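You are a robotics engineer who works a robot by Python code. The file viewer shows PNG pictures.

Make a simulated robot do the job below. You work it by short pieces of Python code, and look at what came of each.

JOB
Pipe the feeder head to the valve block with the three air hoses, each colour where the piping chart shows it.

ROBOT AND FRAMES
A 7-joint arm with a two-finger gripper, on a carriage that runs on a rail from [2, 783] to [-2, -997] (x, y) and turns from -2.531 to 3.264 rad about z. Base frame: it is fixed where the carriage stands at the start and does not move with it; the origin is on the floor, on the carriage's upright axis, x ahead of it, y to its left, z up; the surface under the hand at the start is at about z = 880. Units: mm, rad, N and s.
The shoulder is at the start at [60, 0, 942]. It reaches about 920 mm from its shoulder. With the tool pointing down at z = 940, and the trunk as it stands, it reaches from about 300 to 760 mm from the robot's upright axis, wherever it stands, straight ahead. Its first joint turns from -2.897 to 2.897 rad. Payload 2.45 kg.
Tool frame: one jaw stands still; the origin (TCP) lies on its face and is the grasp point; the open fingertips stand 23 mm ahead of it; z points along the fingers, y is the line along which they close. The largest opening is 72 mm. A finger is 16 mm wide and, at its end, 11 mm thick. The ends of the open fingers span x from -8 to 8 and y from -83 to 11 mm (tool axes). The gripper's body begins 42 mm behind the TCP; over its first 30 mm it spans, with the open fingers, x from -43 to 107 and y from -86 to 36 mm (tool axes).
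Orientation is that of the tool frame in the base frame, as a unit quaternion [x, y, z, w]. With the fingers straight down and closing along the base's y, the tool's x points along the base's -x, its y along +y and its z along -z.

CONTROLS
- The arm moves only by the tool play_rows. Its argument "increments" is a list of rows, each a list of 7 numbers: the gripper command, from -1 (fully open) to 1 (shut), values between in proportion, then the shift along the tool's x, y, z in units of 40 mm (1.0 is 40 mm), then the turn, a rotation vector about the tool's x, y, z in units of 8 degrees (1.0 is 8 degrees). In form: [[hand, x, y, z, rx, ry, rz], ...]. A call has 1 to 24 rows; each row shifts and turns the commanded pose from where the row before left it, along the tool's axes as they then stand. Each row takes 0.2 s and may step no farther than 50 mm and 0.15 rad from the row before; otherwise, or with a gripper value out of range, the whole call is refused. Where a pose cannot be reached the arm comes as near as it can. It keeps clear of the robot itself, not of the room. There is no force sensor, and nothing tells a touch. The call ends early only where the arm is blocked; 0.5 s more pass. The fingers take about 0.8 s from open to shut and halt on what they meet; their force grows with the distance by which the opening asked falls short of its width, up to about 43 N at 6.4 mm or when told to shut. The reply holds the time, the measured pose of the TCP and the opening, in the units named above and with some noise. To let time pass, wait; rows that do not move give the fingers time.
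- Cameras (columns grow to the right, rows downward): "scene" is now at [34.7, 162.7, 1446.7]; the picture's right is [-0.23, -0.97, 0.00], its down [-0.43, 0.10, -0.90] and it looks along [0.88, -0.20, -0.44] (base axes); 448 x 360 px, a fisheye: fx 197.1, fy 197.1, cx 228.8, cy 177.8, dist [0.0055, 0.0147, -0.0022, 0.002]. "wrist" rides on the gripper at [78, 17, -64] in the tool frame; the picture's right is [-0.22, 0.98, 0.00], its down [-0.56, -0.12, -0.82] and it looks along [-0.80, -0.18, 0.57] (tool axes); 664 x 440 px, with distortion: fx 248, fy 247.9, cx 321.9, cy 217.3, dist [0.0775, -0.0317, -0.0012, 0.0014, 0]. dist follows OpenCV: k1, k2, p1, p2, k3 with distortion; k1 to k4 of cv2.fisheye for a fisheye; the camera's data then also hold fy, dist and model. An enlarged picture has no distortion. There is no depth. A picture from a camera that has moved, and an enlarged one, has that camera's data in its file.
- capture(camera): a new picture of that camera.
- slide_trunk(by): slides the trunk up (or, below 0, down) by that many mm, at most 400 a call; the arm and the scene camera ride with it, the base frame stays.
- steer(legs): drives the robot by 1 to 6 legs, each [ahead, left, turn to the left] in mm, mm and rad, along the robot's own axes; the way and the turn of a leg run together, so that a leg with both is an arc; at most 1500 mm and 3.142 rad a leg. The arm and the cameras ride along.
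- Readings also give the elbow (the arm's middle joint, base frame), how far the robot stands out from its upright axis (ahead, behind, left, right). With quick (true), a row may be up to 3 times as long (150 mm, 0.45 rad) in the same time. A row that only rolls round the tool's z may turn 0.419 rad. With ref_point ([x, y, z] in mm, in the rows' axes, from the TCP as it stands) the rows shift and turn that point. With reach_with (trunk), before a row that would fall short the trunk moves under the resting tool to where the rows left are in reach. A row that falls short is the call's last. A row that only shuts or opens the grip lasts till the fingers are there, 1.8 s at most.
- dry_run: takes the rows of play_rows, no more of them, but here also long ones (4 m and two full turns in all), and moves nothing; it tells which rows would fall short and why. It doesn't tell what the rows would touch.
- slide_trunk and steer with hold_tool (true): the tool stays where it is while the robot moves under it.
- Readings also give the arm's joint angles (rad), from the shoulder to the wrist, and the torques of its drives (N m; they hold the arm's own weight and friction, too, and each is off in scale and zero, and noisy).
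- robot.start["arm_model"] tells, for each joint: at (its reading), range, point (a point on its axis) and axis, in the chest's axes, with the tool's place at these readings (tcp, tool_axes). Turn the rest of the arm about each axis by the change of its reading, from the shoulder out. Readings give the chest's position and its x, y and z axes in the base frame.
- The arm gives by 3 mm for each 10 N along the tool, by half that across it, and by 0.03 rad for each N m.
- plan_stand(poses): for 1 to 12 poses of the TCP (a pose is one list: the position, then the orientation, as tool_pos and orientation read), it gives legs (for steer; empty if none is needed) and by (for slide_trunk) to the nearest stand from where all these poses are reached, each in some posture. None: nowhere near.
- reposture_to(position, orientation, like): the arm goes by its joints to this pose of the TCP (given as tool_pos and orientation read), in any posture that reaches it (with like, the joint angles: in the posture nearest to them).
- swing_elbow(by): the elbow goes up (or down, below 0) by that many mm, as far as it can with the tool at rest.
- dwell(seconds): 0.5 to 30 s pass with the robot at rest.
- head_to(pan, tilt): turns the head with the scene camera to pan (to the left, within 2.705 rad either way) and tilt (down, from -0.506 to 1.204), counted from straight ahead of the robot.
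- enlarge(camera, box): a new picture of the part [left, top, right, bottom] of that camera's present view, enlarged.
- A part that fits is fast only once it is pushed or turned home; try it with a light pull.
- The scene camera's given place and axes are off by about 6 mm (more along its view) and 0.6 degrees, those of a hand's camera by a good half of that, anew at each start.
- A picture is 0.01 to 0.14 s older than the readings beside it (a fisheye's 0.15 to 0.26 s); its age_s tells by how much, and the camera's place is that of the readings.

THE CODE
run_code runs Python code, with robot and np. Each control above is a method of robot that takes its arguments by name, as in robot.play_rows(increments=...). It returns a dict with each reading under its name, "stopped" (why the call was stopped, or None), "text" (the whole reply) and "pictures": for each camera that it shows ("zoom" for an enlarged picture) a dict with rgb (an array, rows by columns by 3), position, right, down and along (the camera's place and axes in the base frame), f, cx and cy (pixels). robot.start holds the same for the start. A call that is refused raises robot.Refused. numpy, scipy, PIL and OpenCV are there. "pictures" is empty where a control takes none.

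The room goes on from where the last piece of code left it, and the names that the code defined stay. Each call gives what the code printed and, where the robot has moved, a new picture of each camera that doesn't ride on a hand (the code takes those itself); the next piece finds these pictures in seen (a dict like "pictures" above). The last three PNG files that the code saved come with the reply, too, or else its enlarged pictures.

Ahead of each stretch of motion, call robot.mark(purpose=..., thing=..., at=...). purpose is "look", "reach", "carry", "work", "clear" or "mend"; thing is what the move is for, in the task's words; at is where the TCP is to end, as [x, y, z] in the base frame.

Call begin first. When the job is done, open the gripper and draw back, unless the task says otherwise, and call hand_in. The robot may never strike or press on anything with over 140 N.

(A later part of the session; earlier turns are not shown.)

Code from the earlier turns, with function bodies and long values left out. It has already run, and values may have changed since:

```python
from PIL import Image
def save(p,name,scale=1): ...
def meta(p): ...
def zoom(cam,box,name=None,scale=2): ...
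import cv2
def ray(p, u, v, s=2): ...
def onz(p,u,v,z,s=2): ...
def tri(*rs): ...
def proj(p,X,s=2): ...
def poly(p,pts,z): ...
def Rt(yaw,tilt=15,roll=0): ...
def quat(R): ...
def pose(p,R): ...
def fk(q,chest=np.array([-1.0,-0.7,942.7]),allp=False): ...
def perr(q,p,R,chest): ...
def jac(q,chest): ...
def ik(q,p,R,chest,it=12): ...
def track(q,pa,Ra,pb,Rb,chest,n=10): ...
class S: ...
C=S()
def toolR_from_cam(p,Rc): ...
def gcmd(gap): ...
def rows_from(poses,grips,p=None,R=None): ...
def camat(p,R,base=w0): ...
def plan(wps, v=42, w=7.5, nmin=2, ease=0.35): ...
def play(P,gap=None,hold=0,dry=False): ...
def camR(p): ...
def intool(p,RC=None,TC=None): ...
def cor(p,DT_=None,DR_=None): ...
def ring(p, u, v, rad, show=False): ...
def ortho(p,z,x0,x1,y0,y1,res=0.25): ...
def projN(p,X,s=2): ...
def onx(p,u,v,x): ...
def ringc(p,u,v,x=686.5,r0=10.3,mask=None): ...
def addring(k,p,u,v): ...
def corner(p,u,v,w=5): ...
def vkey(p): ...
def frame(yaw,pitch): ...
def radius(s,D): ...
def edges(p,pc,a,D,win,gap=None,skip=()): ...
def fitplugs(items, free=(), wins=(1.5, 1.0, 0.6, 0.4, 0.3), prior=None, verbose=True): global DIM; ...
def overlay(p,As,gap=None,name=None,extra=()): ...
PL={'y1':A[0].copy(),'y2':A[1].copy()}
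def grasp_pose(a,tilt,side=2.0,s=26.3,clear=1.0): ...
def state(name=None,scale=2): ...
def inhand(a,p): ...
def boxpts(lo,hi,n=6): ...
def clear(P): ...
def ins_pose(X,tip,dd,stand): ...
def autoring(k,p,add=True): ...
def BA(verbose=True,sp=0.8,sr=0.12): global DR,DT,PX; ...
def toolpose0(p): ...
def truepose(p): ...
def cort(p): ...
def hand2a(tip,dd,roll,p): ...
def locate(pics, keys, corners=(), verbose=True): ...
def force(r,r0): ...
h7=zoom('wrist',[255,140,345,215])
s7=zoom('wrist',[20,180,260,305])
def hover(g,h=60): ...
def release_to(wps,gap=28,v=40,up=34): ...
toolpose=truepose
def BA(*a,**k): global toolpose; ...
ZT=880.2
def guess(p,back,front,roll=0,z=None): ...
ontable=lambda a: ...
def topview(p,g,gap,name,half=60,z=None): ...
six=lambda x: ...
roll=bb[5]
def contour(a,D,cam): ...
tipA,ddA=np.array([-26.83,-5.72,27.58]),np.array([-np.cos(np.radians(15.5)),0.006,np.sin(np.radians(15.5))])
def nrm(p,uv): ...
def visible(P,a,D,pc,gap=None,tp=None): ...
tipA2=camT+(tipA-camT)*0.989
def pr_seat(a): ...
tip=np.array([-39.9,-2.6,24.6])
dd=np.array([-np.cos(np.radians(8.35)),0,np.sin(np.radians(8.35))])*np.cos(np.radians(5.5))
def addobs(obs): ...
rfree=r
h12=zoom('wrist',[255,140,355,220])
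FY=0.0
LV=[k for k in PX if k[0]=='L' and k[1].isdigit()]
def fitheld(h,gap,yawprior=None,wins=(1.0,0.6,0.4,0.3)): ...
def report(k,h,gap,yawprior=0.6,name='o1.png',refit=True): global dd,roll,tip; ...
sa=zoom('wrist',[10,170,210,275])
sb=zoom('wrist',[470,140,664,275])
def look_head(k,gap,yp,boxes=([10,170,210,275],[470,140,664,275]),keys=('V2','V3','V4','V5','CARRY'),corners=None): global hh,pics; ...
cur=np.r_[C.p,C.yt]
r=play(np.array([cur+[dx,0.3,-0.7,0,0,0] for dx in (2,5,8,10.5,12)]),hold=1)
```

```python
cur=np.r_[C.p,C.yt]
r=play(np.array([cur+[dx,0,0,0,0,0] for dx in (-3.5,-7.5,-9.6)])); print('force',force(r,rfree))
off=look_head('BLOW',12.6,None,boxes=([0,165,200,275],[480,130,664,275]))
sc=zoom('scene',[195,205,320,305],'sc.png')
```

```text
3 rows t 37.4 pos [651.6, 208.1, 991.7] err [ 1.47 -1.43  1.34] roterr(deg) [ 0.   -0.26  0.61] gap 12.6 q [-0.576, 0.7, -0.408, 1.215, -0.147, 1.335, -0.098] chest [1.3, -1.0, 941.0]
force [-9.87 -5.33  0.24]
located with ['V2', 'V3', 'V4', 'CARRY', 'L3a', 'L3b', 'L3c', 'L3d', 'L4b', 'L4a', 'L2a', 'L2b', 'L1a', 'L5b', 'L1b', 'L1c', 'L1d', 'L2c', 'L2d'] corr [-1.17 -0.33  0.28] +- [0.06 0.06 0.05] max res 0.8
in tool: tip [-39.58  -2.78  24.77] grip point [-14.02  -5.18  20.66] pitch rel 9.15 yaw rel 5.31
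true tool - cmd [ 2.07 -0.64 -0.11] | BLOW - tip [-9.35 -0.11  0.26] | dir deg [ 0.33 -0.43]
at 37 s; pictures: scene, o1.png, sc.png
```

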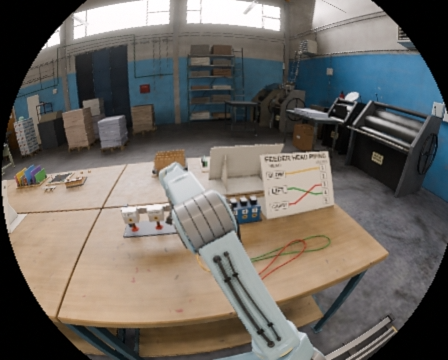

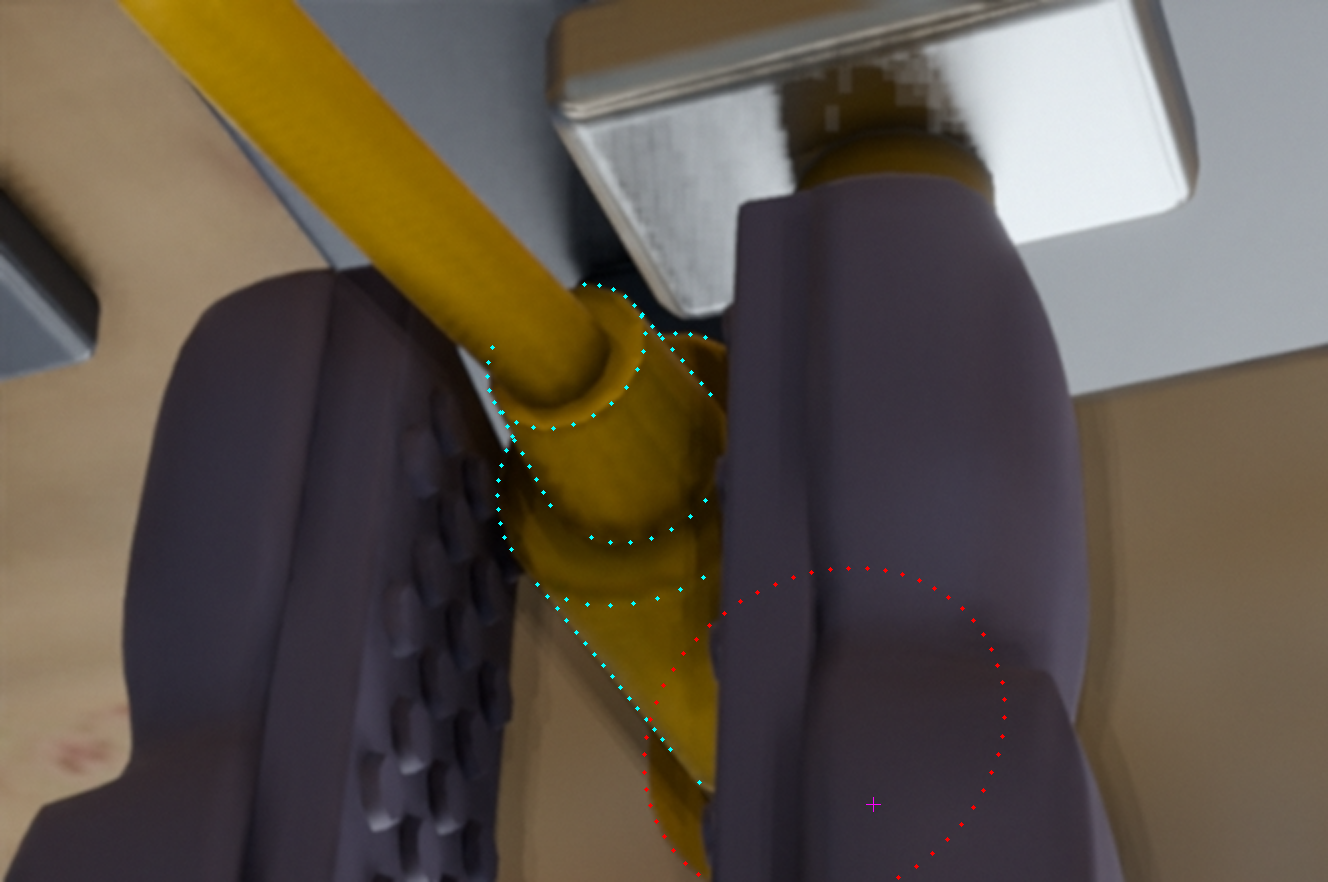

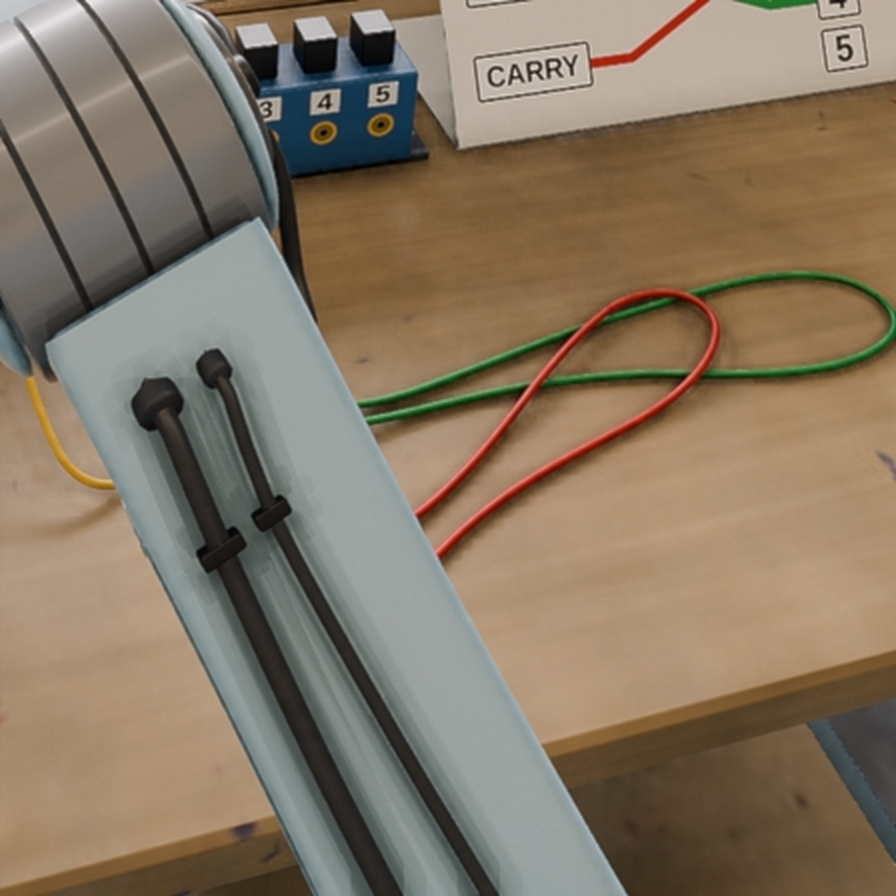

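```python
H=six([484,6,965,90,15])
P=release_to([[555,110,1012,45,12],H],up=32); print(clear(P),play(P,gap=26,dry=True),len(P))
robot.mark(purpose='clear',thing='yellow plug in BLOW',at=[float(x) for x in P[4][:3]])
r=play(P[:2],gap=26)
robot.mark(purpose='reach',thing='green hose, first plug',at=[483.,22.,905.])
r=play(P[2:],gap=26)
w13=state('w13.png'); sc=zoom('scene',[190,200,300,300],'sc.png')
```

```text
{'valve': 77, 'coils': 60, 'head': 25, 'chart': 166, 'table': 97} ('every row is in reach', 19) 19
2 rows t 38.3 pos [652.5, 207.9, 991.9] err [ 1.2  -3.42  1.54] roterr(deg) [0.17 0.07 0.16] gap 25.8 q [-0.574, 0.705, -0.408, 1.21, -0.147, 1.346, -0.094] chest [-0.2, 1.8, 941.6]
17 rows t 42.1 pos [484.9, 3.1, 965.2] err [ 0.9 -2.9  0.2] roterr(deg) [-0.05 -0.02  0.16] gap 25.8 q [0.091, 0.295, -0.009, 1.974, 0.037, 1.087, -2.171] chest [-0.2, 1.8, 941.6]
cam-derived pos [484.87   5.27 962.88] minus cmd [ 0.87 -0.73 -2.12] rot [-0.09  0.11  0.1 ]
at 42 s; pictures: scene, w13.png, sc.png
```

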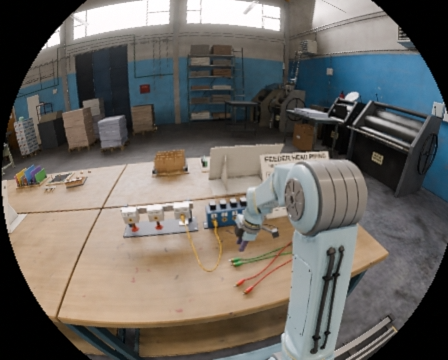

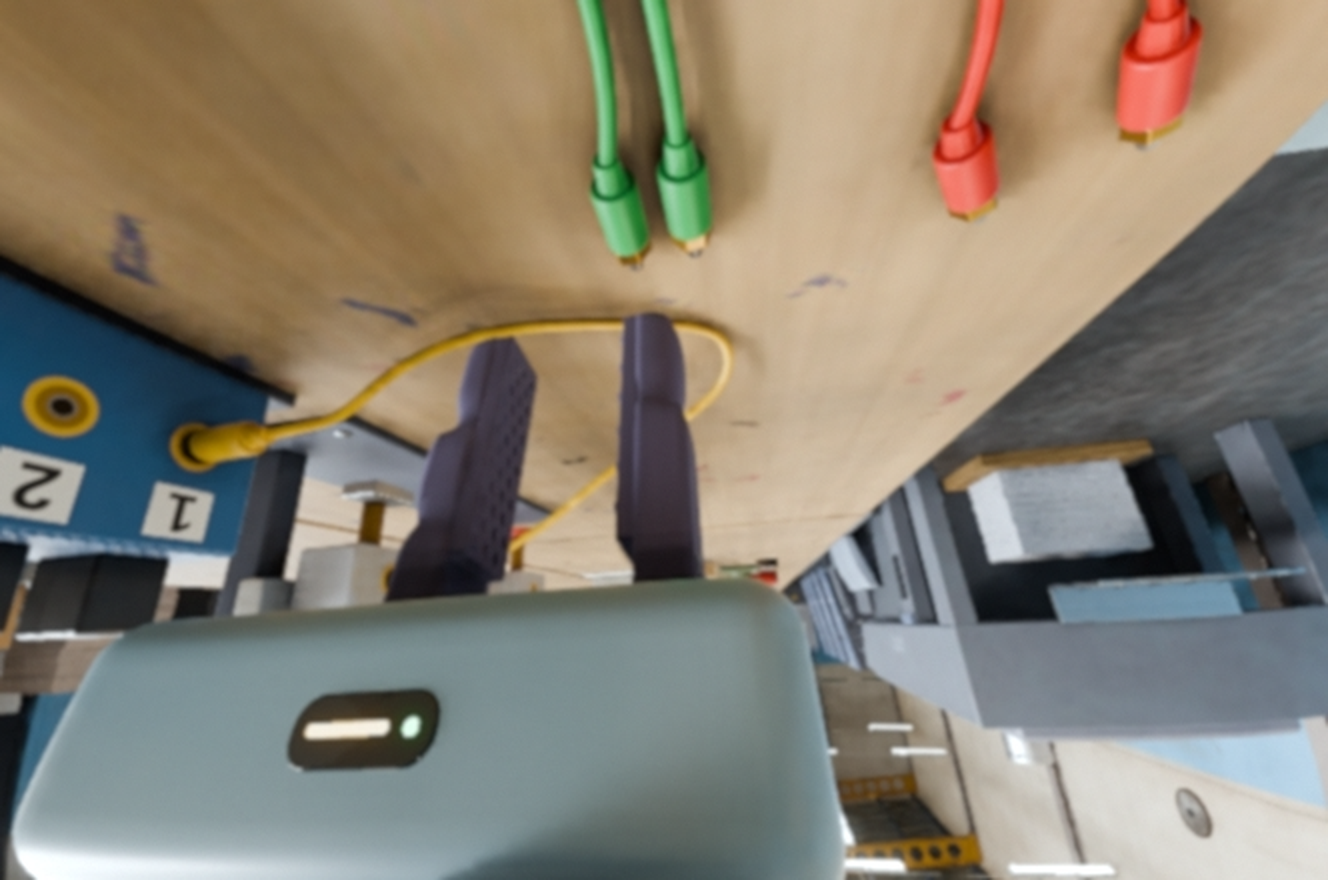

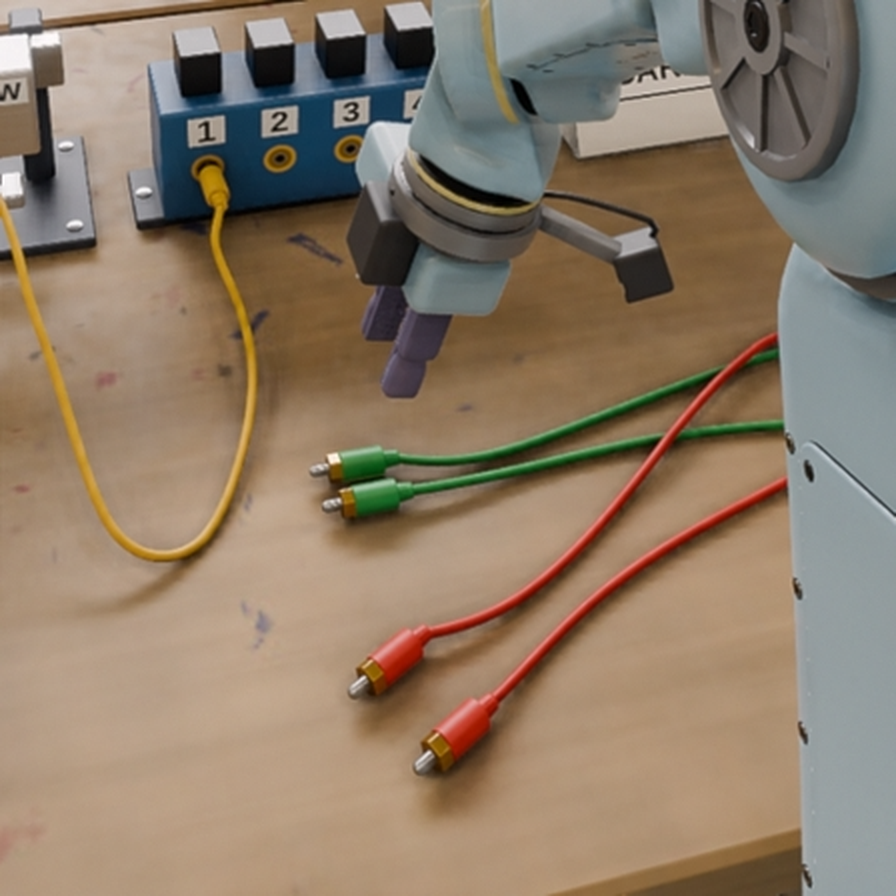

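```python
s13=zoom('wrist',[0,180,150,285]); p13=zoom('wrist',[270,55,380,140]); p13r=zoom('wrist',[455,0,615,120])
locate([s13],['V2'],['L1a','L1b','L1c','L1d','L2b','L2c'],verbose=False)
def gs(p,w,back,front,roll=0): return guess(p,proj(cor(p),onz(cor(w),*back,ZT+7)),proj(cor(p),onz(cor(w),*front,ZT+7)),roll)
ZT=880.0
ontable=lambda a:np.array([(a[2]-25*np.sin(np.radians(a[4]))-(ZT+7.1))/0.25])
A=fitplugs([[gs(p13,w13,(607,163),(633,259)),[p13],None],[gs(p13,w13,(678,141),(693,248)),[p13],None],[gs(p13r,w13,(960,124),(973,210)),[p13r],None],[gs(p13r,w13,(1163,12),(1147,135)),[p13r],None]],wins=(2,1.5,1,0.6,0.4,0.3),prior=ontable)
PL.update(g1=A[0],g2=A[1],r1=A[2],r2=A[3]); overlay(p13,A[:2],None,'o1.png'); overlay(p13r,A[2:],None,'o2.png')
g=grasp_pose(A[0],15,side=0.5,clear=0.3); topview(w13,g,24,'top.png')
```

```text
located with ['V2', 'L1a', 'L1b', 'L1c', 'L1d', 'L2b', 'L2c'] corr [-0.17  0.33  0.46] +- [0.33 0.3  0.35] max res 1.0
[488.3   53.43 887.79  89.13   1.85   6.77] +- [0.05 0.18 0.14 0.08 0.15 0.52] [153]
[467.43  52.17 887.39  89.98   0.76  -5.96] +- [0.03 0.15 0.12 0.07 0.14 0.43] [151]
[376.08  63.11 886.97 116.29   1.34  -8.82] +- [0.13 0.22 0.16 0.07 0.17 0.59] [151]
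[340.15  45.54 886.74 115.95   1.53  -7.25] +- [0.15 0.16 0.14 0.08 0.14 0.43] [148]
median res 0.4
at 42 s; pictures: o1.png, o2.png, top.png
```

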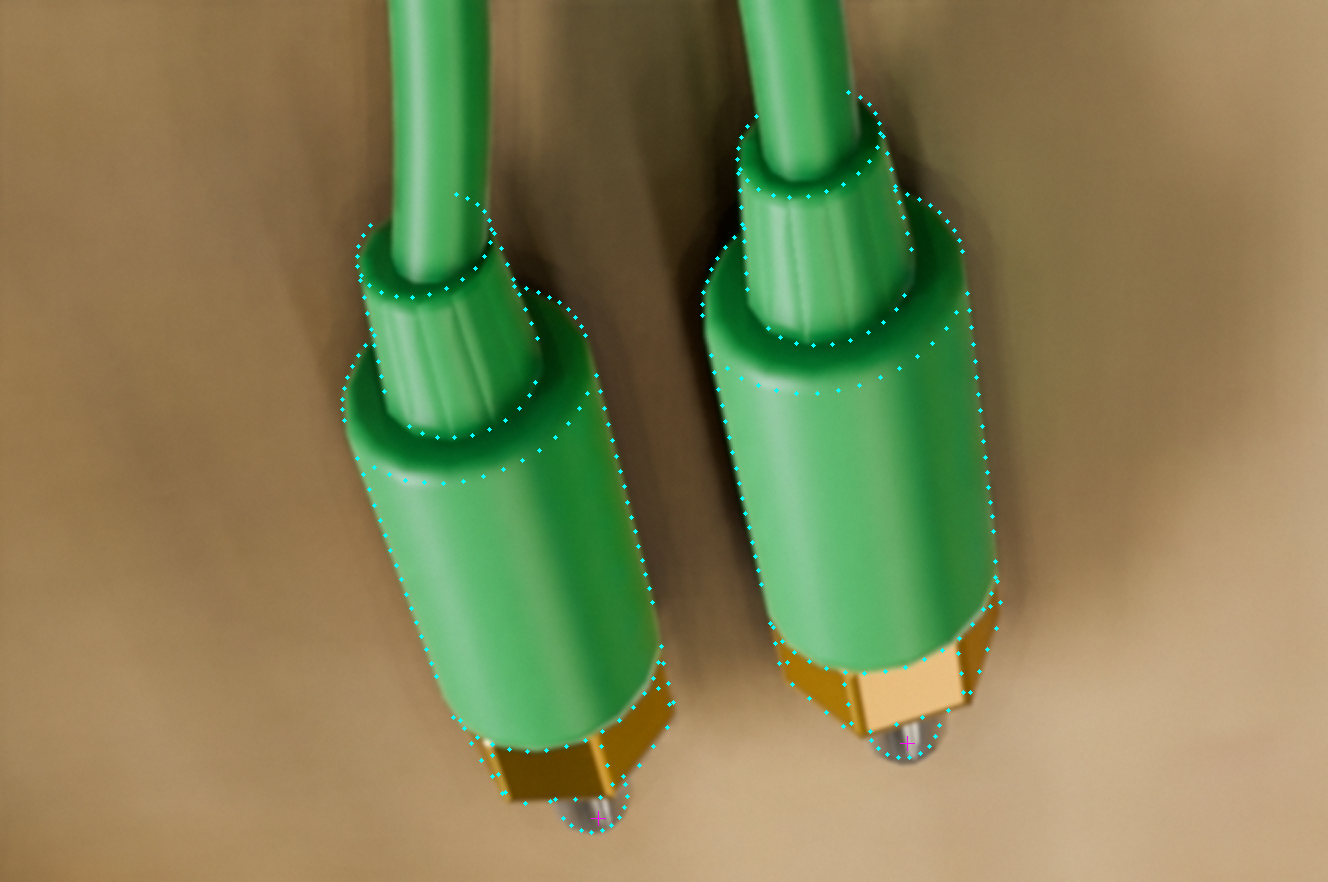

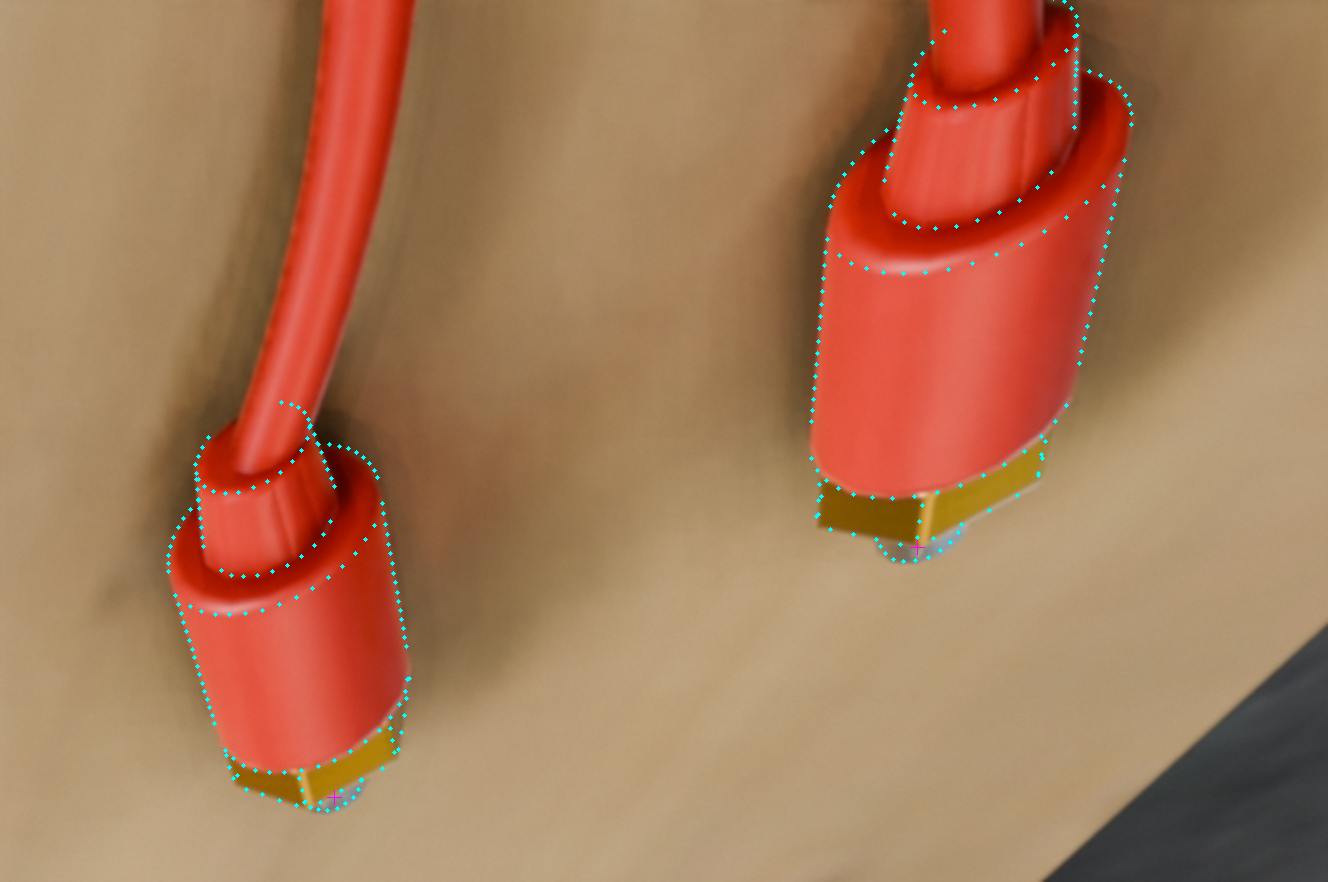

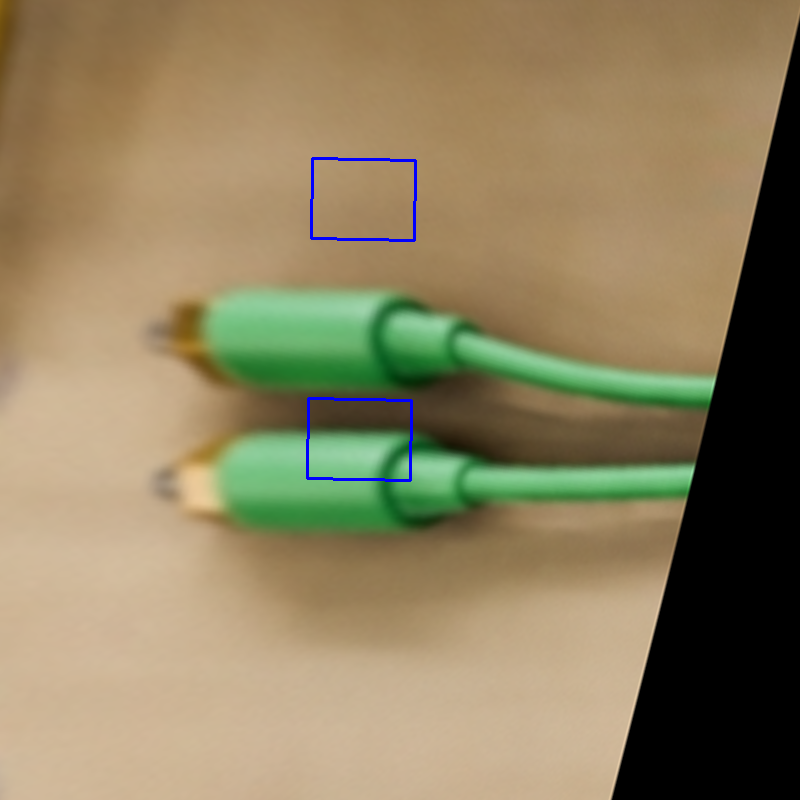

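```python
a=PL['g1'].copy(); TILT=15.5
def gp(s,side,h): 
    x=six(grasp_pose(a,TILT,side=side,s=s,clear=0.8)); x[2]+=h-0.8; x[:2]+=[-0.5,0.8]; return x
land=gp(46,-1.2,3.0); pre=gp(47,-1.2,24)
P=np.vstack([plan([pre,land],v=24),gp(46,3.5,2.6),gp(45.5,8,2.6),gp(42,5.5,2.4),gp(35,3.0,2.0),gp(29,2.4,1.4),gp(26,2.2,0.8)]); print(P[-7:]); print(play(P,dry=True))
robot.mark(purpose='reach',thing='green hose, first plug',at=[float(x) for x in P[-1][:3]])
r=play(P,gap=25)
w14=state(); h14=zoom('wrist',[245,135,385,225]); sc=zoom('scene',[215,230,270,285],'sc.png')
b=fitplugs([[PL['g1'],[h14],25]],wins=(2.5,2,1.5,1,0.6,0.4,0.3))[0]; inhand(b,h14); overlay(h14,[b],25,'o1.png');
```

```text
[[481.23   3.14 907.3   89.13  15.5    0.  ]
 [476.53   3.21 906.9   89.13  15.5    0.  ]
 [472.04   3.78 906.9   89.13  15.5    0.  ]
 [474.59   7.27 906.7   89.13  15.5    0.  ]
 [477.2   14.29 906.3   89.13  15.5    0.  ]
 [477.89  20.33 905.7   89.13  15.5    0.  ]
 [478.13  23.36 905.1   89.13  15.5    0.  ]]
('every row is in reach', 10)
10 rows t 44.5 pos [478.7, 23.7, 905.8] err [0.57 0.34 0.7 ] roterr(deg) [0.02 0.01 0.22] gap 25.8 q [0.079, 0.372, 0.023, 2.079, 0.164, 0.866, -2.14] chest [-0.2, 1.8, 941.6]
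cam-derived pos [480.01  24.02 904.09] minus cmd [ 1.87  0.66 -1.01] rot [-0.04  0.05  0.16]
[489.11  53.67 886.49  89.45   0.52  11.03] +- [0.07 0.18 0.08 0.11 0.15 0.54] [114]
median res 0.31
in tool: tip [-24.    -8.75  24.88] grip point [ 1.12 -8.82 18.18] pitch rel 14.94 yaw rel 0.17
at 45 s; pictures: scene, sc.png, o1.png
```

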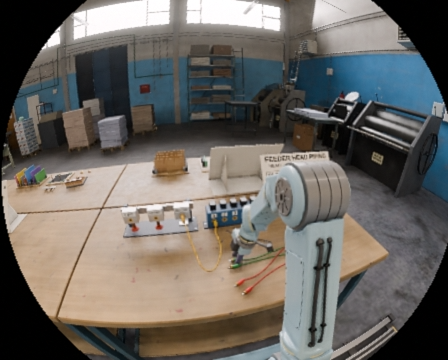

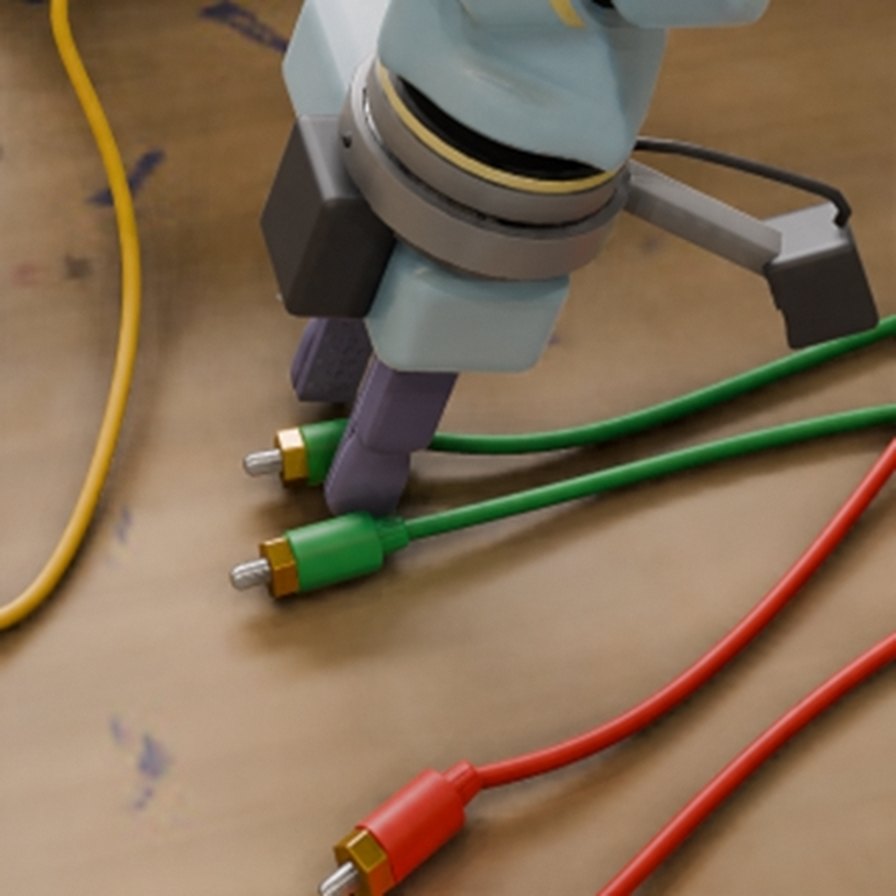

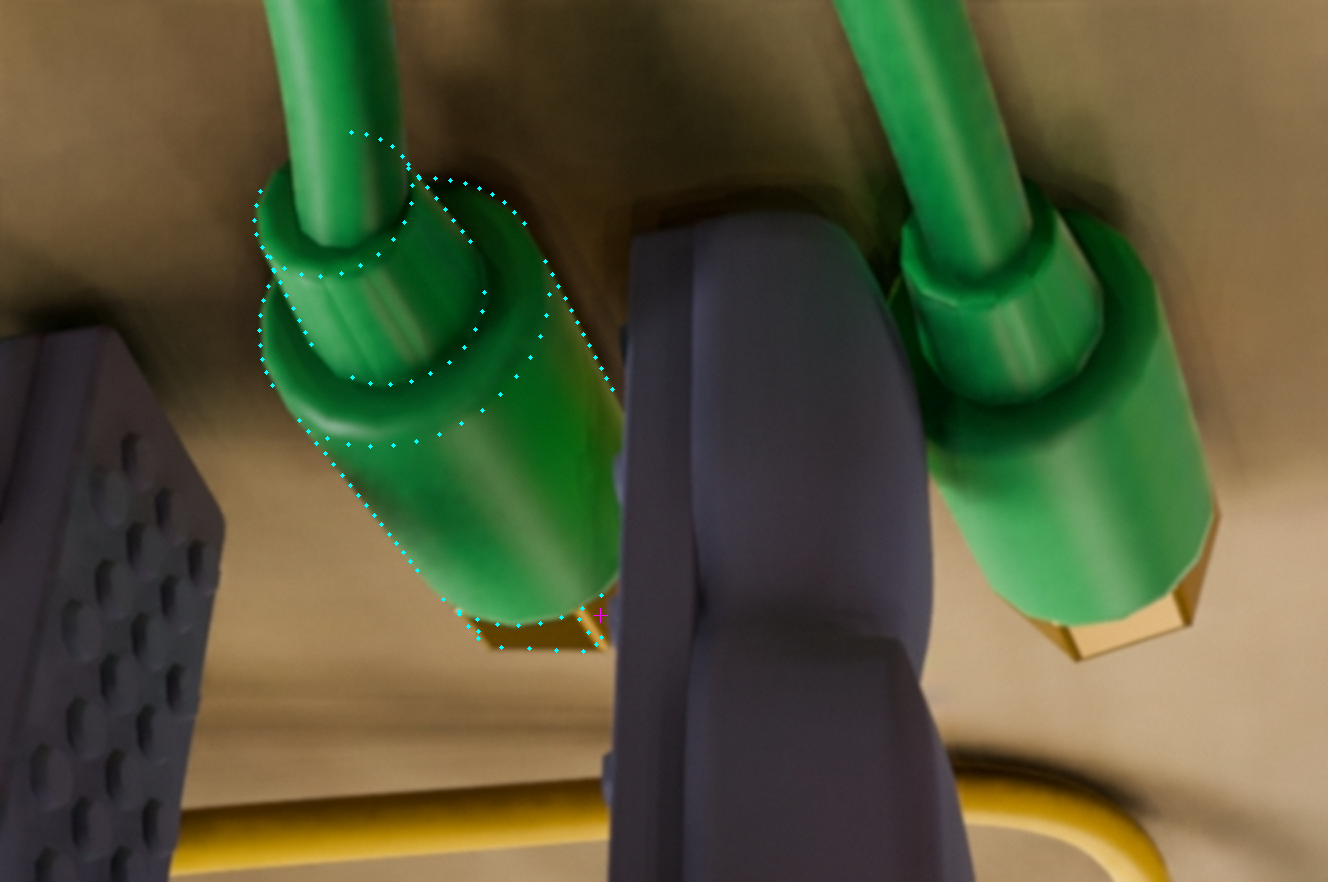

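```python
tip,dd=inhand(b,h14); roll=b[5]; tip[1]=-5.7
r=play(np.array([np.r_[C.p,C.yt]]),gap=0); gap=r['finger_gap']
hh=zoom('wrist',[255,140,355,220]); bb=fitheld(hh,gap,0.5,wins=(1.5,1,0.6,0.4,0.3)); tip,dd=inhand(bb,hh); roll=bb[5]; overlay(hh,[bb],gap,'o2.png')
assert 11<gap<14
e=six(ins_pose(PX['V4'],tip,dd,9)); print(e)
P=plan([[C.p[0]+4,C.p[1]+2,C.p[2]+28,87,15.5],[560,-22,950,45,15.3],[615,-52,947,8,15],e],v=34); print(clear(P),clear([six(ins_pose(PX['V4'],tip,dd,-10))]),play(P,dry=True))
robot.mark(purpose='carry',thing='green hose plug to valve 4',at=[float(x) for x in ins_pose(PX['V4'],tip,dd,-9)[:3]])
r=play(P); rfree=r
w15=state('w15.png')
```

```text
in tool: tip [-24.    -8.75  24.88] grip point [ 1.12 -8.82 18.18] pitch rel 14.94 yaw rel 0.17
1 rows t 45.3 pos [478.7, 23.7, 905.7] err [0.57 0.34 0.6 ] roterr(deg) [0.02 0.01 0.22] gap 12.1 q [0.079, 0.372, 0.023, 2.079, 0.164, 0.866, -2.14] chest [-0.2, 1.8, 941.6]
in tool: tip [-24.27  -5.44  23.9 ] grip point [ 0.88 -5.69 17.28] pitch rel 14.74 yaw rel 0.55
[647.   -56.61 941.9   -0.55  14.74   0.  ]
{'valve': 29, 'coils': 24, 'head': 146, 'chart': 33, 'table': 43} {'valve': 25, 'coils': 5, 'head': 147, 'chart': 32, 'table': 75} ('every row is in reach', 15)
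15 rows t 48.7 pos [646.1, -59.5, 941.6] err [-0.9  -2.89 -0.3 ] roterr(deg) [-0.17 -0.32  0.07] gap 12.1 q [-0.234, 0.621, -0.524, 1.58, 0.232, 0.927, -0.705] chest [0.1, 0.8, 942.9]
cam-derived pos [646.23 -57.07 940.51] minus cmd [-0.78 -0.45 -1.38] rot [-0.03 -0.1   0.03]
at 49 s; pictures: scene, o2.png, w15.png
```

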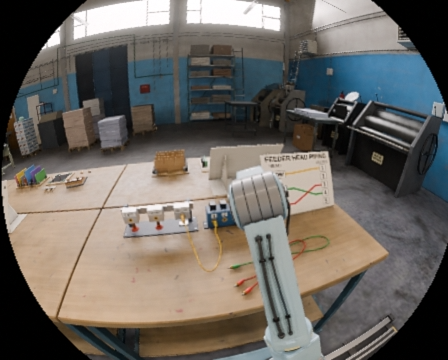

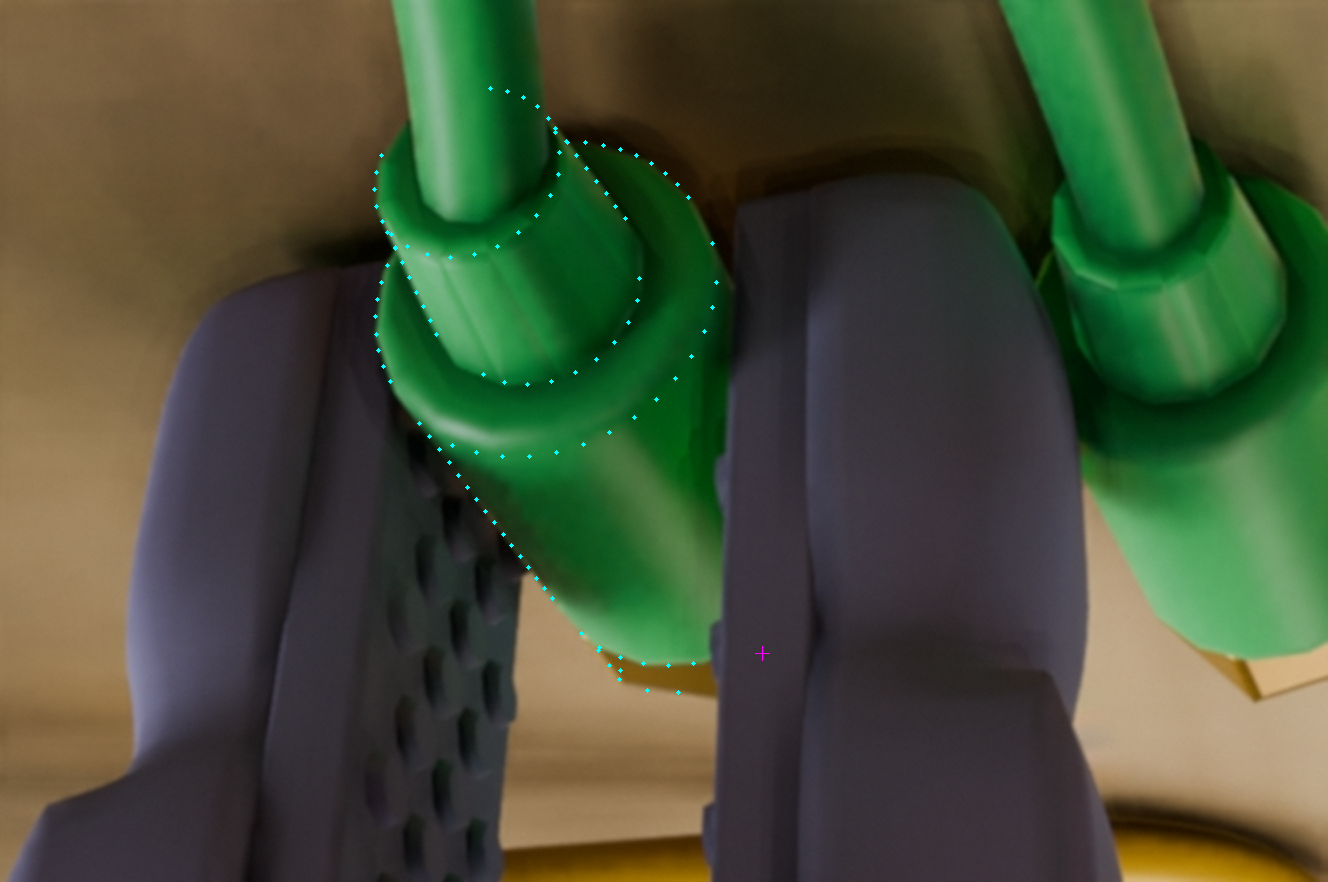

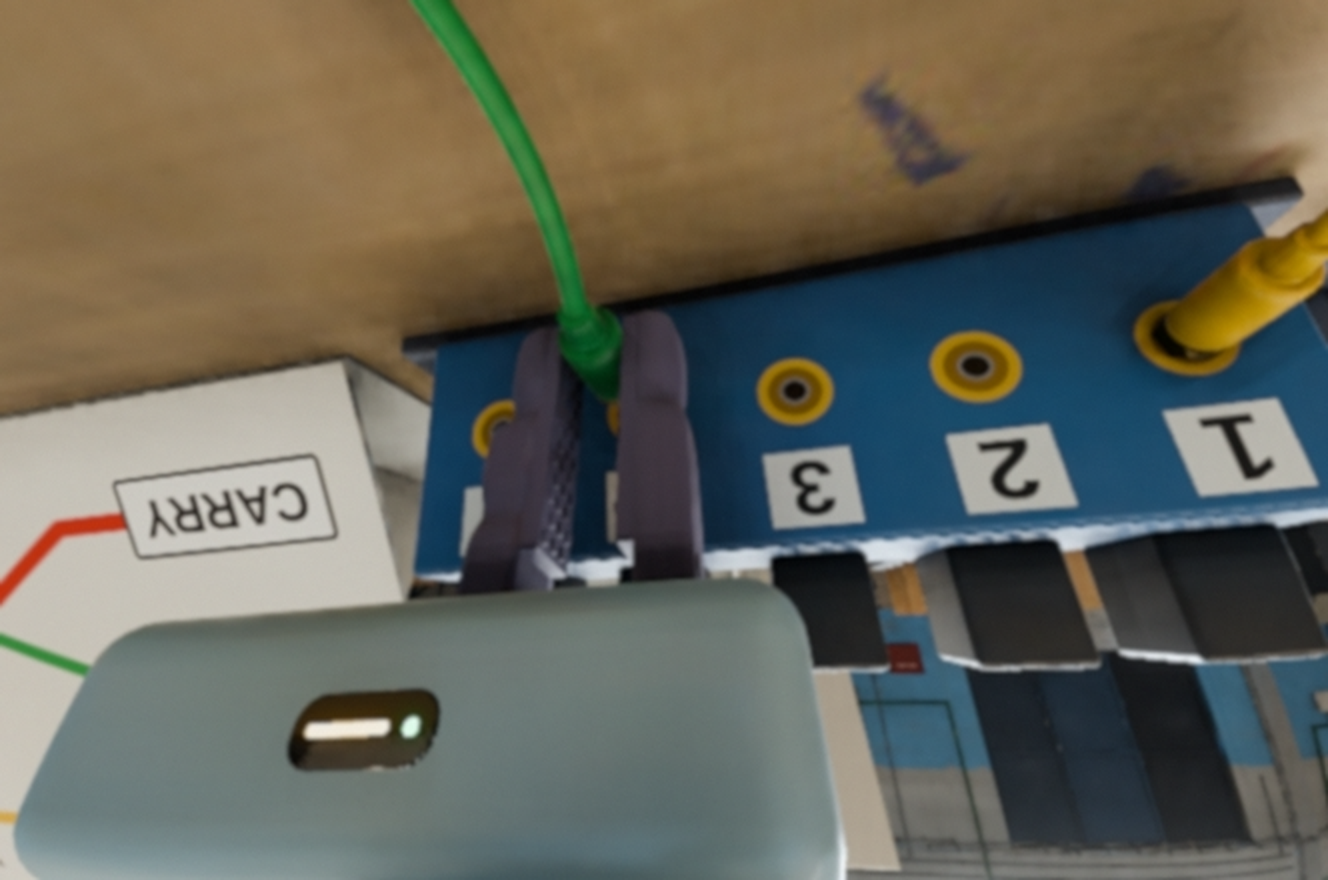

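```python
locate([s7],['V2','V3','V4','V5'],[k for k in LV if k[1] in '345'],verbose=False)
t,R=truepose(h7); print('seated y1 in tool',R.T@(PX['V1']+[9,0,0]-t),R.T@(PX['V1']+[-17,0,0]-t))
keep=(tip.copy(),dd.copy(),roll)
inhand(fitplugs([[hand2a(tipA2,ddA,-28,h7),[h7],12.3]],wins=(0.6,0.4,0.3),verbose=False)[0],h7)
YC=(R.T@(PX['V1']+[-17,0,0]-t))[1]
def fitheld(h,gap,yawprior=None,wins=(1.0,0.6,0.4,0.3)):
    t0,R0=toolpose(h)
    def pr(a):
        d=R0.T@frame(a[3],a[4])[0]; c=R0.T@(a[:3]-t0); s=np.clip(c[0]/d[0],16,34); y=(c-d*s)[1]
        return np.r_[(y-(YC-(gap-12.3)/2))/0.12, [] if yawprior is None else (np.degrees(d[1])-yawprior)/0.3]
    return fitplugs([[hand2a(tip,dd,roll,h),[h],gap]],wins=wins,prior=pr,verbose=False)[0]
BV4=dict(boxes=([365,155,664,275],),keys=('V2','V3'),corners=[k for k in LV if k[1] in '123'])
off=look_head('V4',gap,0.5,**BV4)
```

```text
located with ['V2', 'V3', 'V4', 'V5', 'L3a', 'L3b', 'L3c', 'L3d', 'L4b', 'L4a', 'L5a', 'L5b'] corr [ 0.29 -0.38  0.29] +- [0.2  0.1  0.11] max res 0.5
seated y1 in tool [-26.19  -5.63  26.86] [-1.12 -5.81 19.98]
in tool: tip [-25.97  -5.46  26.64] grip point [-0.87 -5.81 19.85] pitch rel 15.12 yaw rel 0.78
located with ['V2', 'V3', 'L3a', 'L3b', 'L3c', 'L3d', 'L2a', 'L2b', 'L1a', 'L1b', 'L1c', 'L1d', 'L2c', 'L2d'] corr [ 0.24 -0.88  0.92] +- [0.16 0.04 0.1 ] max res 2.0
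in tool: tip [-24.37  -5.39  23.98] grip point [ 0.79 -5.75 17.41] pitch rel 14.65 yaw rel 0.79
true tool - cmd [-0.54 -1.34 -0.46] | V4 - tip [9.35 1.28 0.41] | dir deg [0.27 0.3 ]
at 49 s; pictures: o1.png
```

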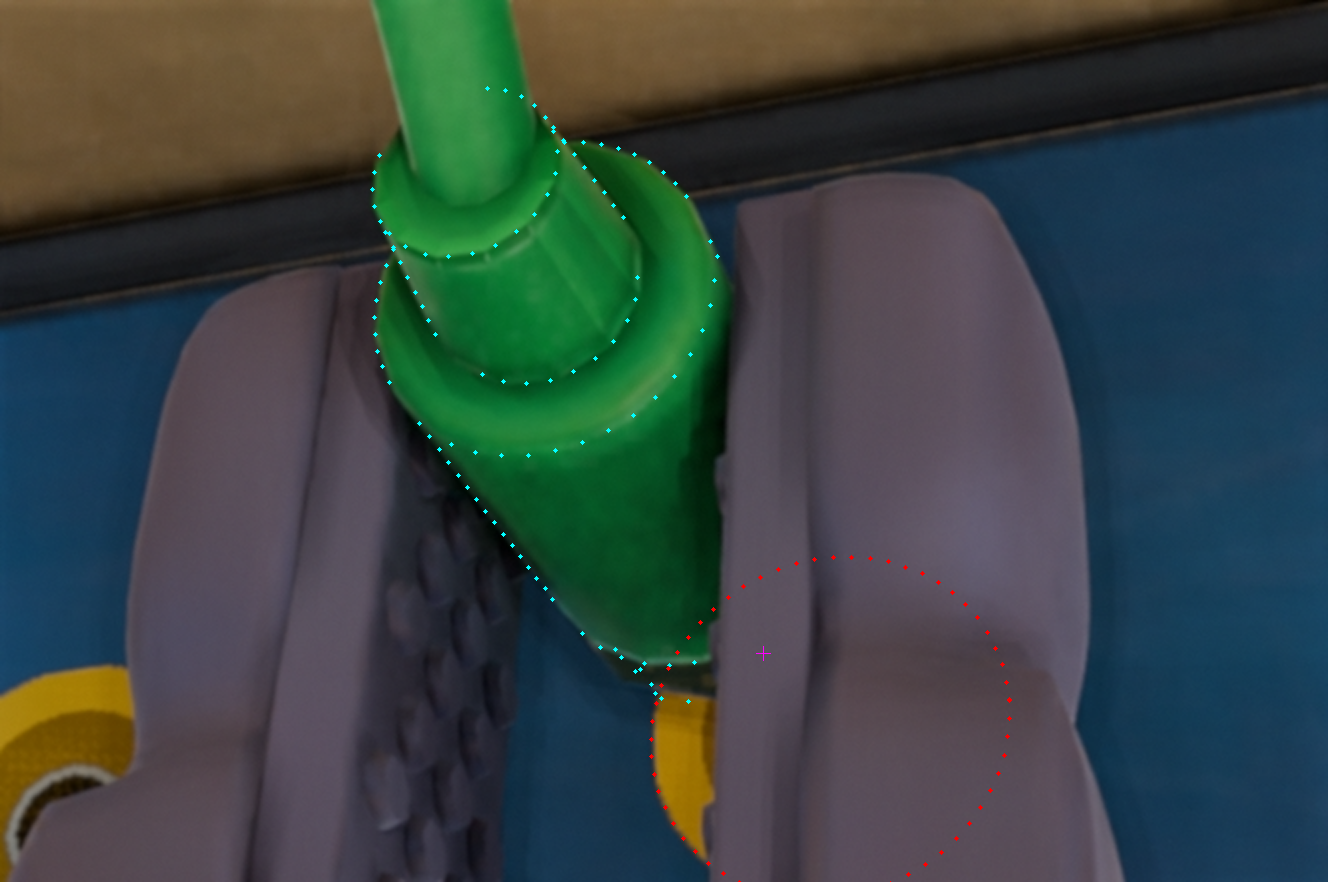

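```python
def push(k,off,gap,yp,view,what,dy=None,extra=6.5):
    cur=np.r_[C.p,C.yt]; dy=off[1] if dy is None else dy; s0=off[0]
    xs=[0.35*s0,0.75*s0,s0+0.5,s0+3.5,s0+7,s0+10.5,s0+13.5,s0+9+extra]
    P=np.array([cur+[x,dy*(0.8 if i==0 else 1),off[2]*(0.8 if i==0 else 1),0,0,0] for i,x in enumerate(xs)])
    robot.mark(purpose='work',thing=what,at=[float(x) for x in cur[:3]+[s0+9,dy,off[2]]])
    r=play(P,hold=1); F=force(r,rfree); print('force',F)
    o=look_head(k,gap,yp,**view); return o,F
def pull(k,gap,yp,view):
    t,R=truepose(hh); back=(t-C.p)[0]-2.2+E0
    cur=np.r_[C.p,C.yt]; r=play(np.array([cur+[back*f,0,0,0,0,0] for f in (0.38,0.8,1)])); F=force(r,rfree); print('pull force',F)
    return look_head(k,gap,yp,**view),F
E0=-(truepose(hh)[0]-C.p)[0]
BV4['boxes']=([365,145,664,275],)
o,F=push('V4',off,gap,0.5,BV4,'push green plug into valve 4',dy=1.0)
if o[0]<-8.4: o,F=pull('V4',gap,0.5,BV4)
sc=zoom('scene',[195,205,340,310],'sc.png')
```

```text
9 rows t 50.6 pos [666.4, -57.4, 944.1] err [-5.46 -1.79  1.79] roterr(deg) [ 0.21  0.84 -0.11] gap 12.1 q [-0.215, 0.672, -0.517, 1.48, 0.204, 1.005, -0.696] chest [-1.3, 1.1, 942.2]
force [26.14 -2.72  3.93]
located with ['V2', 'V3', 'L3a', 'L3b', 'L3c', 'L3d', 'L2a', 'L2b', 'L1a', 'L1d', 'L2c', 'L2d'] corr [ 0.26 -0.75  0.31] +- [0.15 0.03 0.08] max res 2.0
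in tool: tip [-24.42  -5.46  24.  ] grip point [ 0.75 -5.75 17.45] pitch rel 14.57 yaw rel 0.63
true tool - cmd [-7.02 -0.83  0.31] | V4 - tip [-8.77 -0.06 -0.3 ] | dir deg [-0.18 -0.52]
3 rows t 51.4 pos [664.3, -56.6, 942.5] err [ 1.13 -0.99  0.19] roterr(deg) [-0.09 -0.43  0.31] gap 12.1 q [-0.218, 0.656, -0.511, 1.508, 0.22, 0.962, -0.7] chest [-0.4, -0.3, 941.5]
pull force [-9.54  0.03  2.  ]
located with ['V2', 'V3', 'L3a', 'L3b', 'L3c', 'L3d', 'L2a', 'L2b', 'L1a', 'L1d', 'L2c', 'L2d'] corr [-0.39  0.57  0.75] +- [0.15 0.03 0.07] max res 2.3
in tool: tip [-24.36  -5.45  23.93] grip point [ 0.81 -5.73 17.39] pitch rel 14.57 yaw rel 0.62
true tool - cmd [ 1.36 -0.89 -0.24] | V4 - tip [-8.76 -0.15 -0.38] | dir deg [0.23 0.56]
at 51 s; pictures: scene, o1.png, sc.png
```

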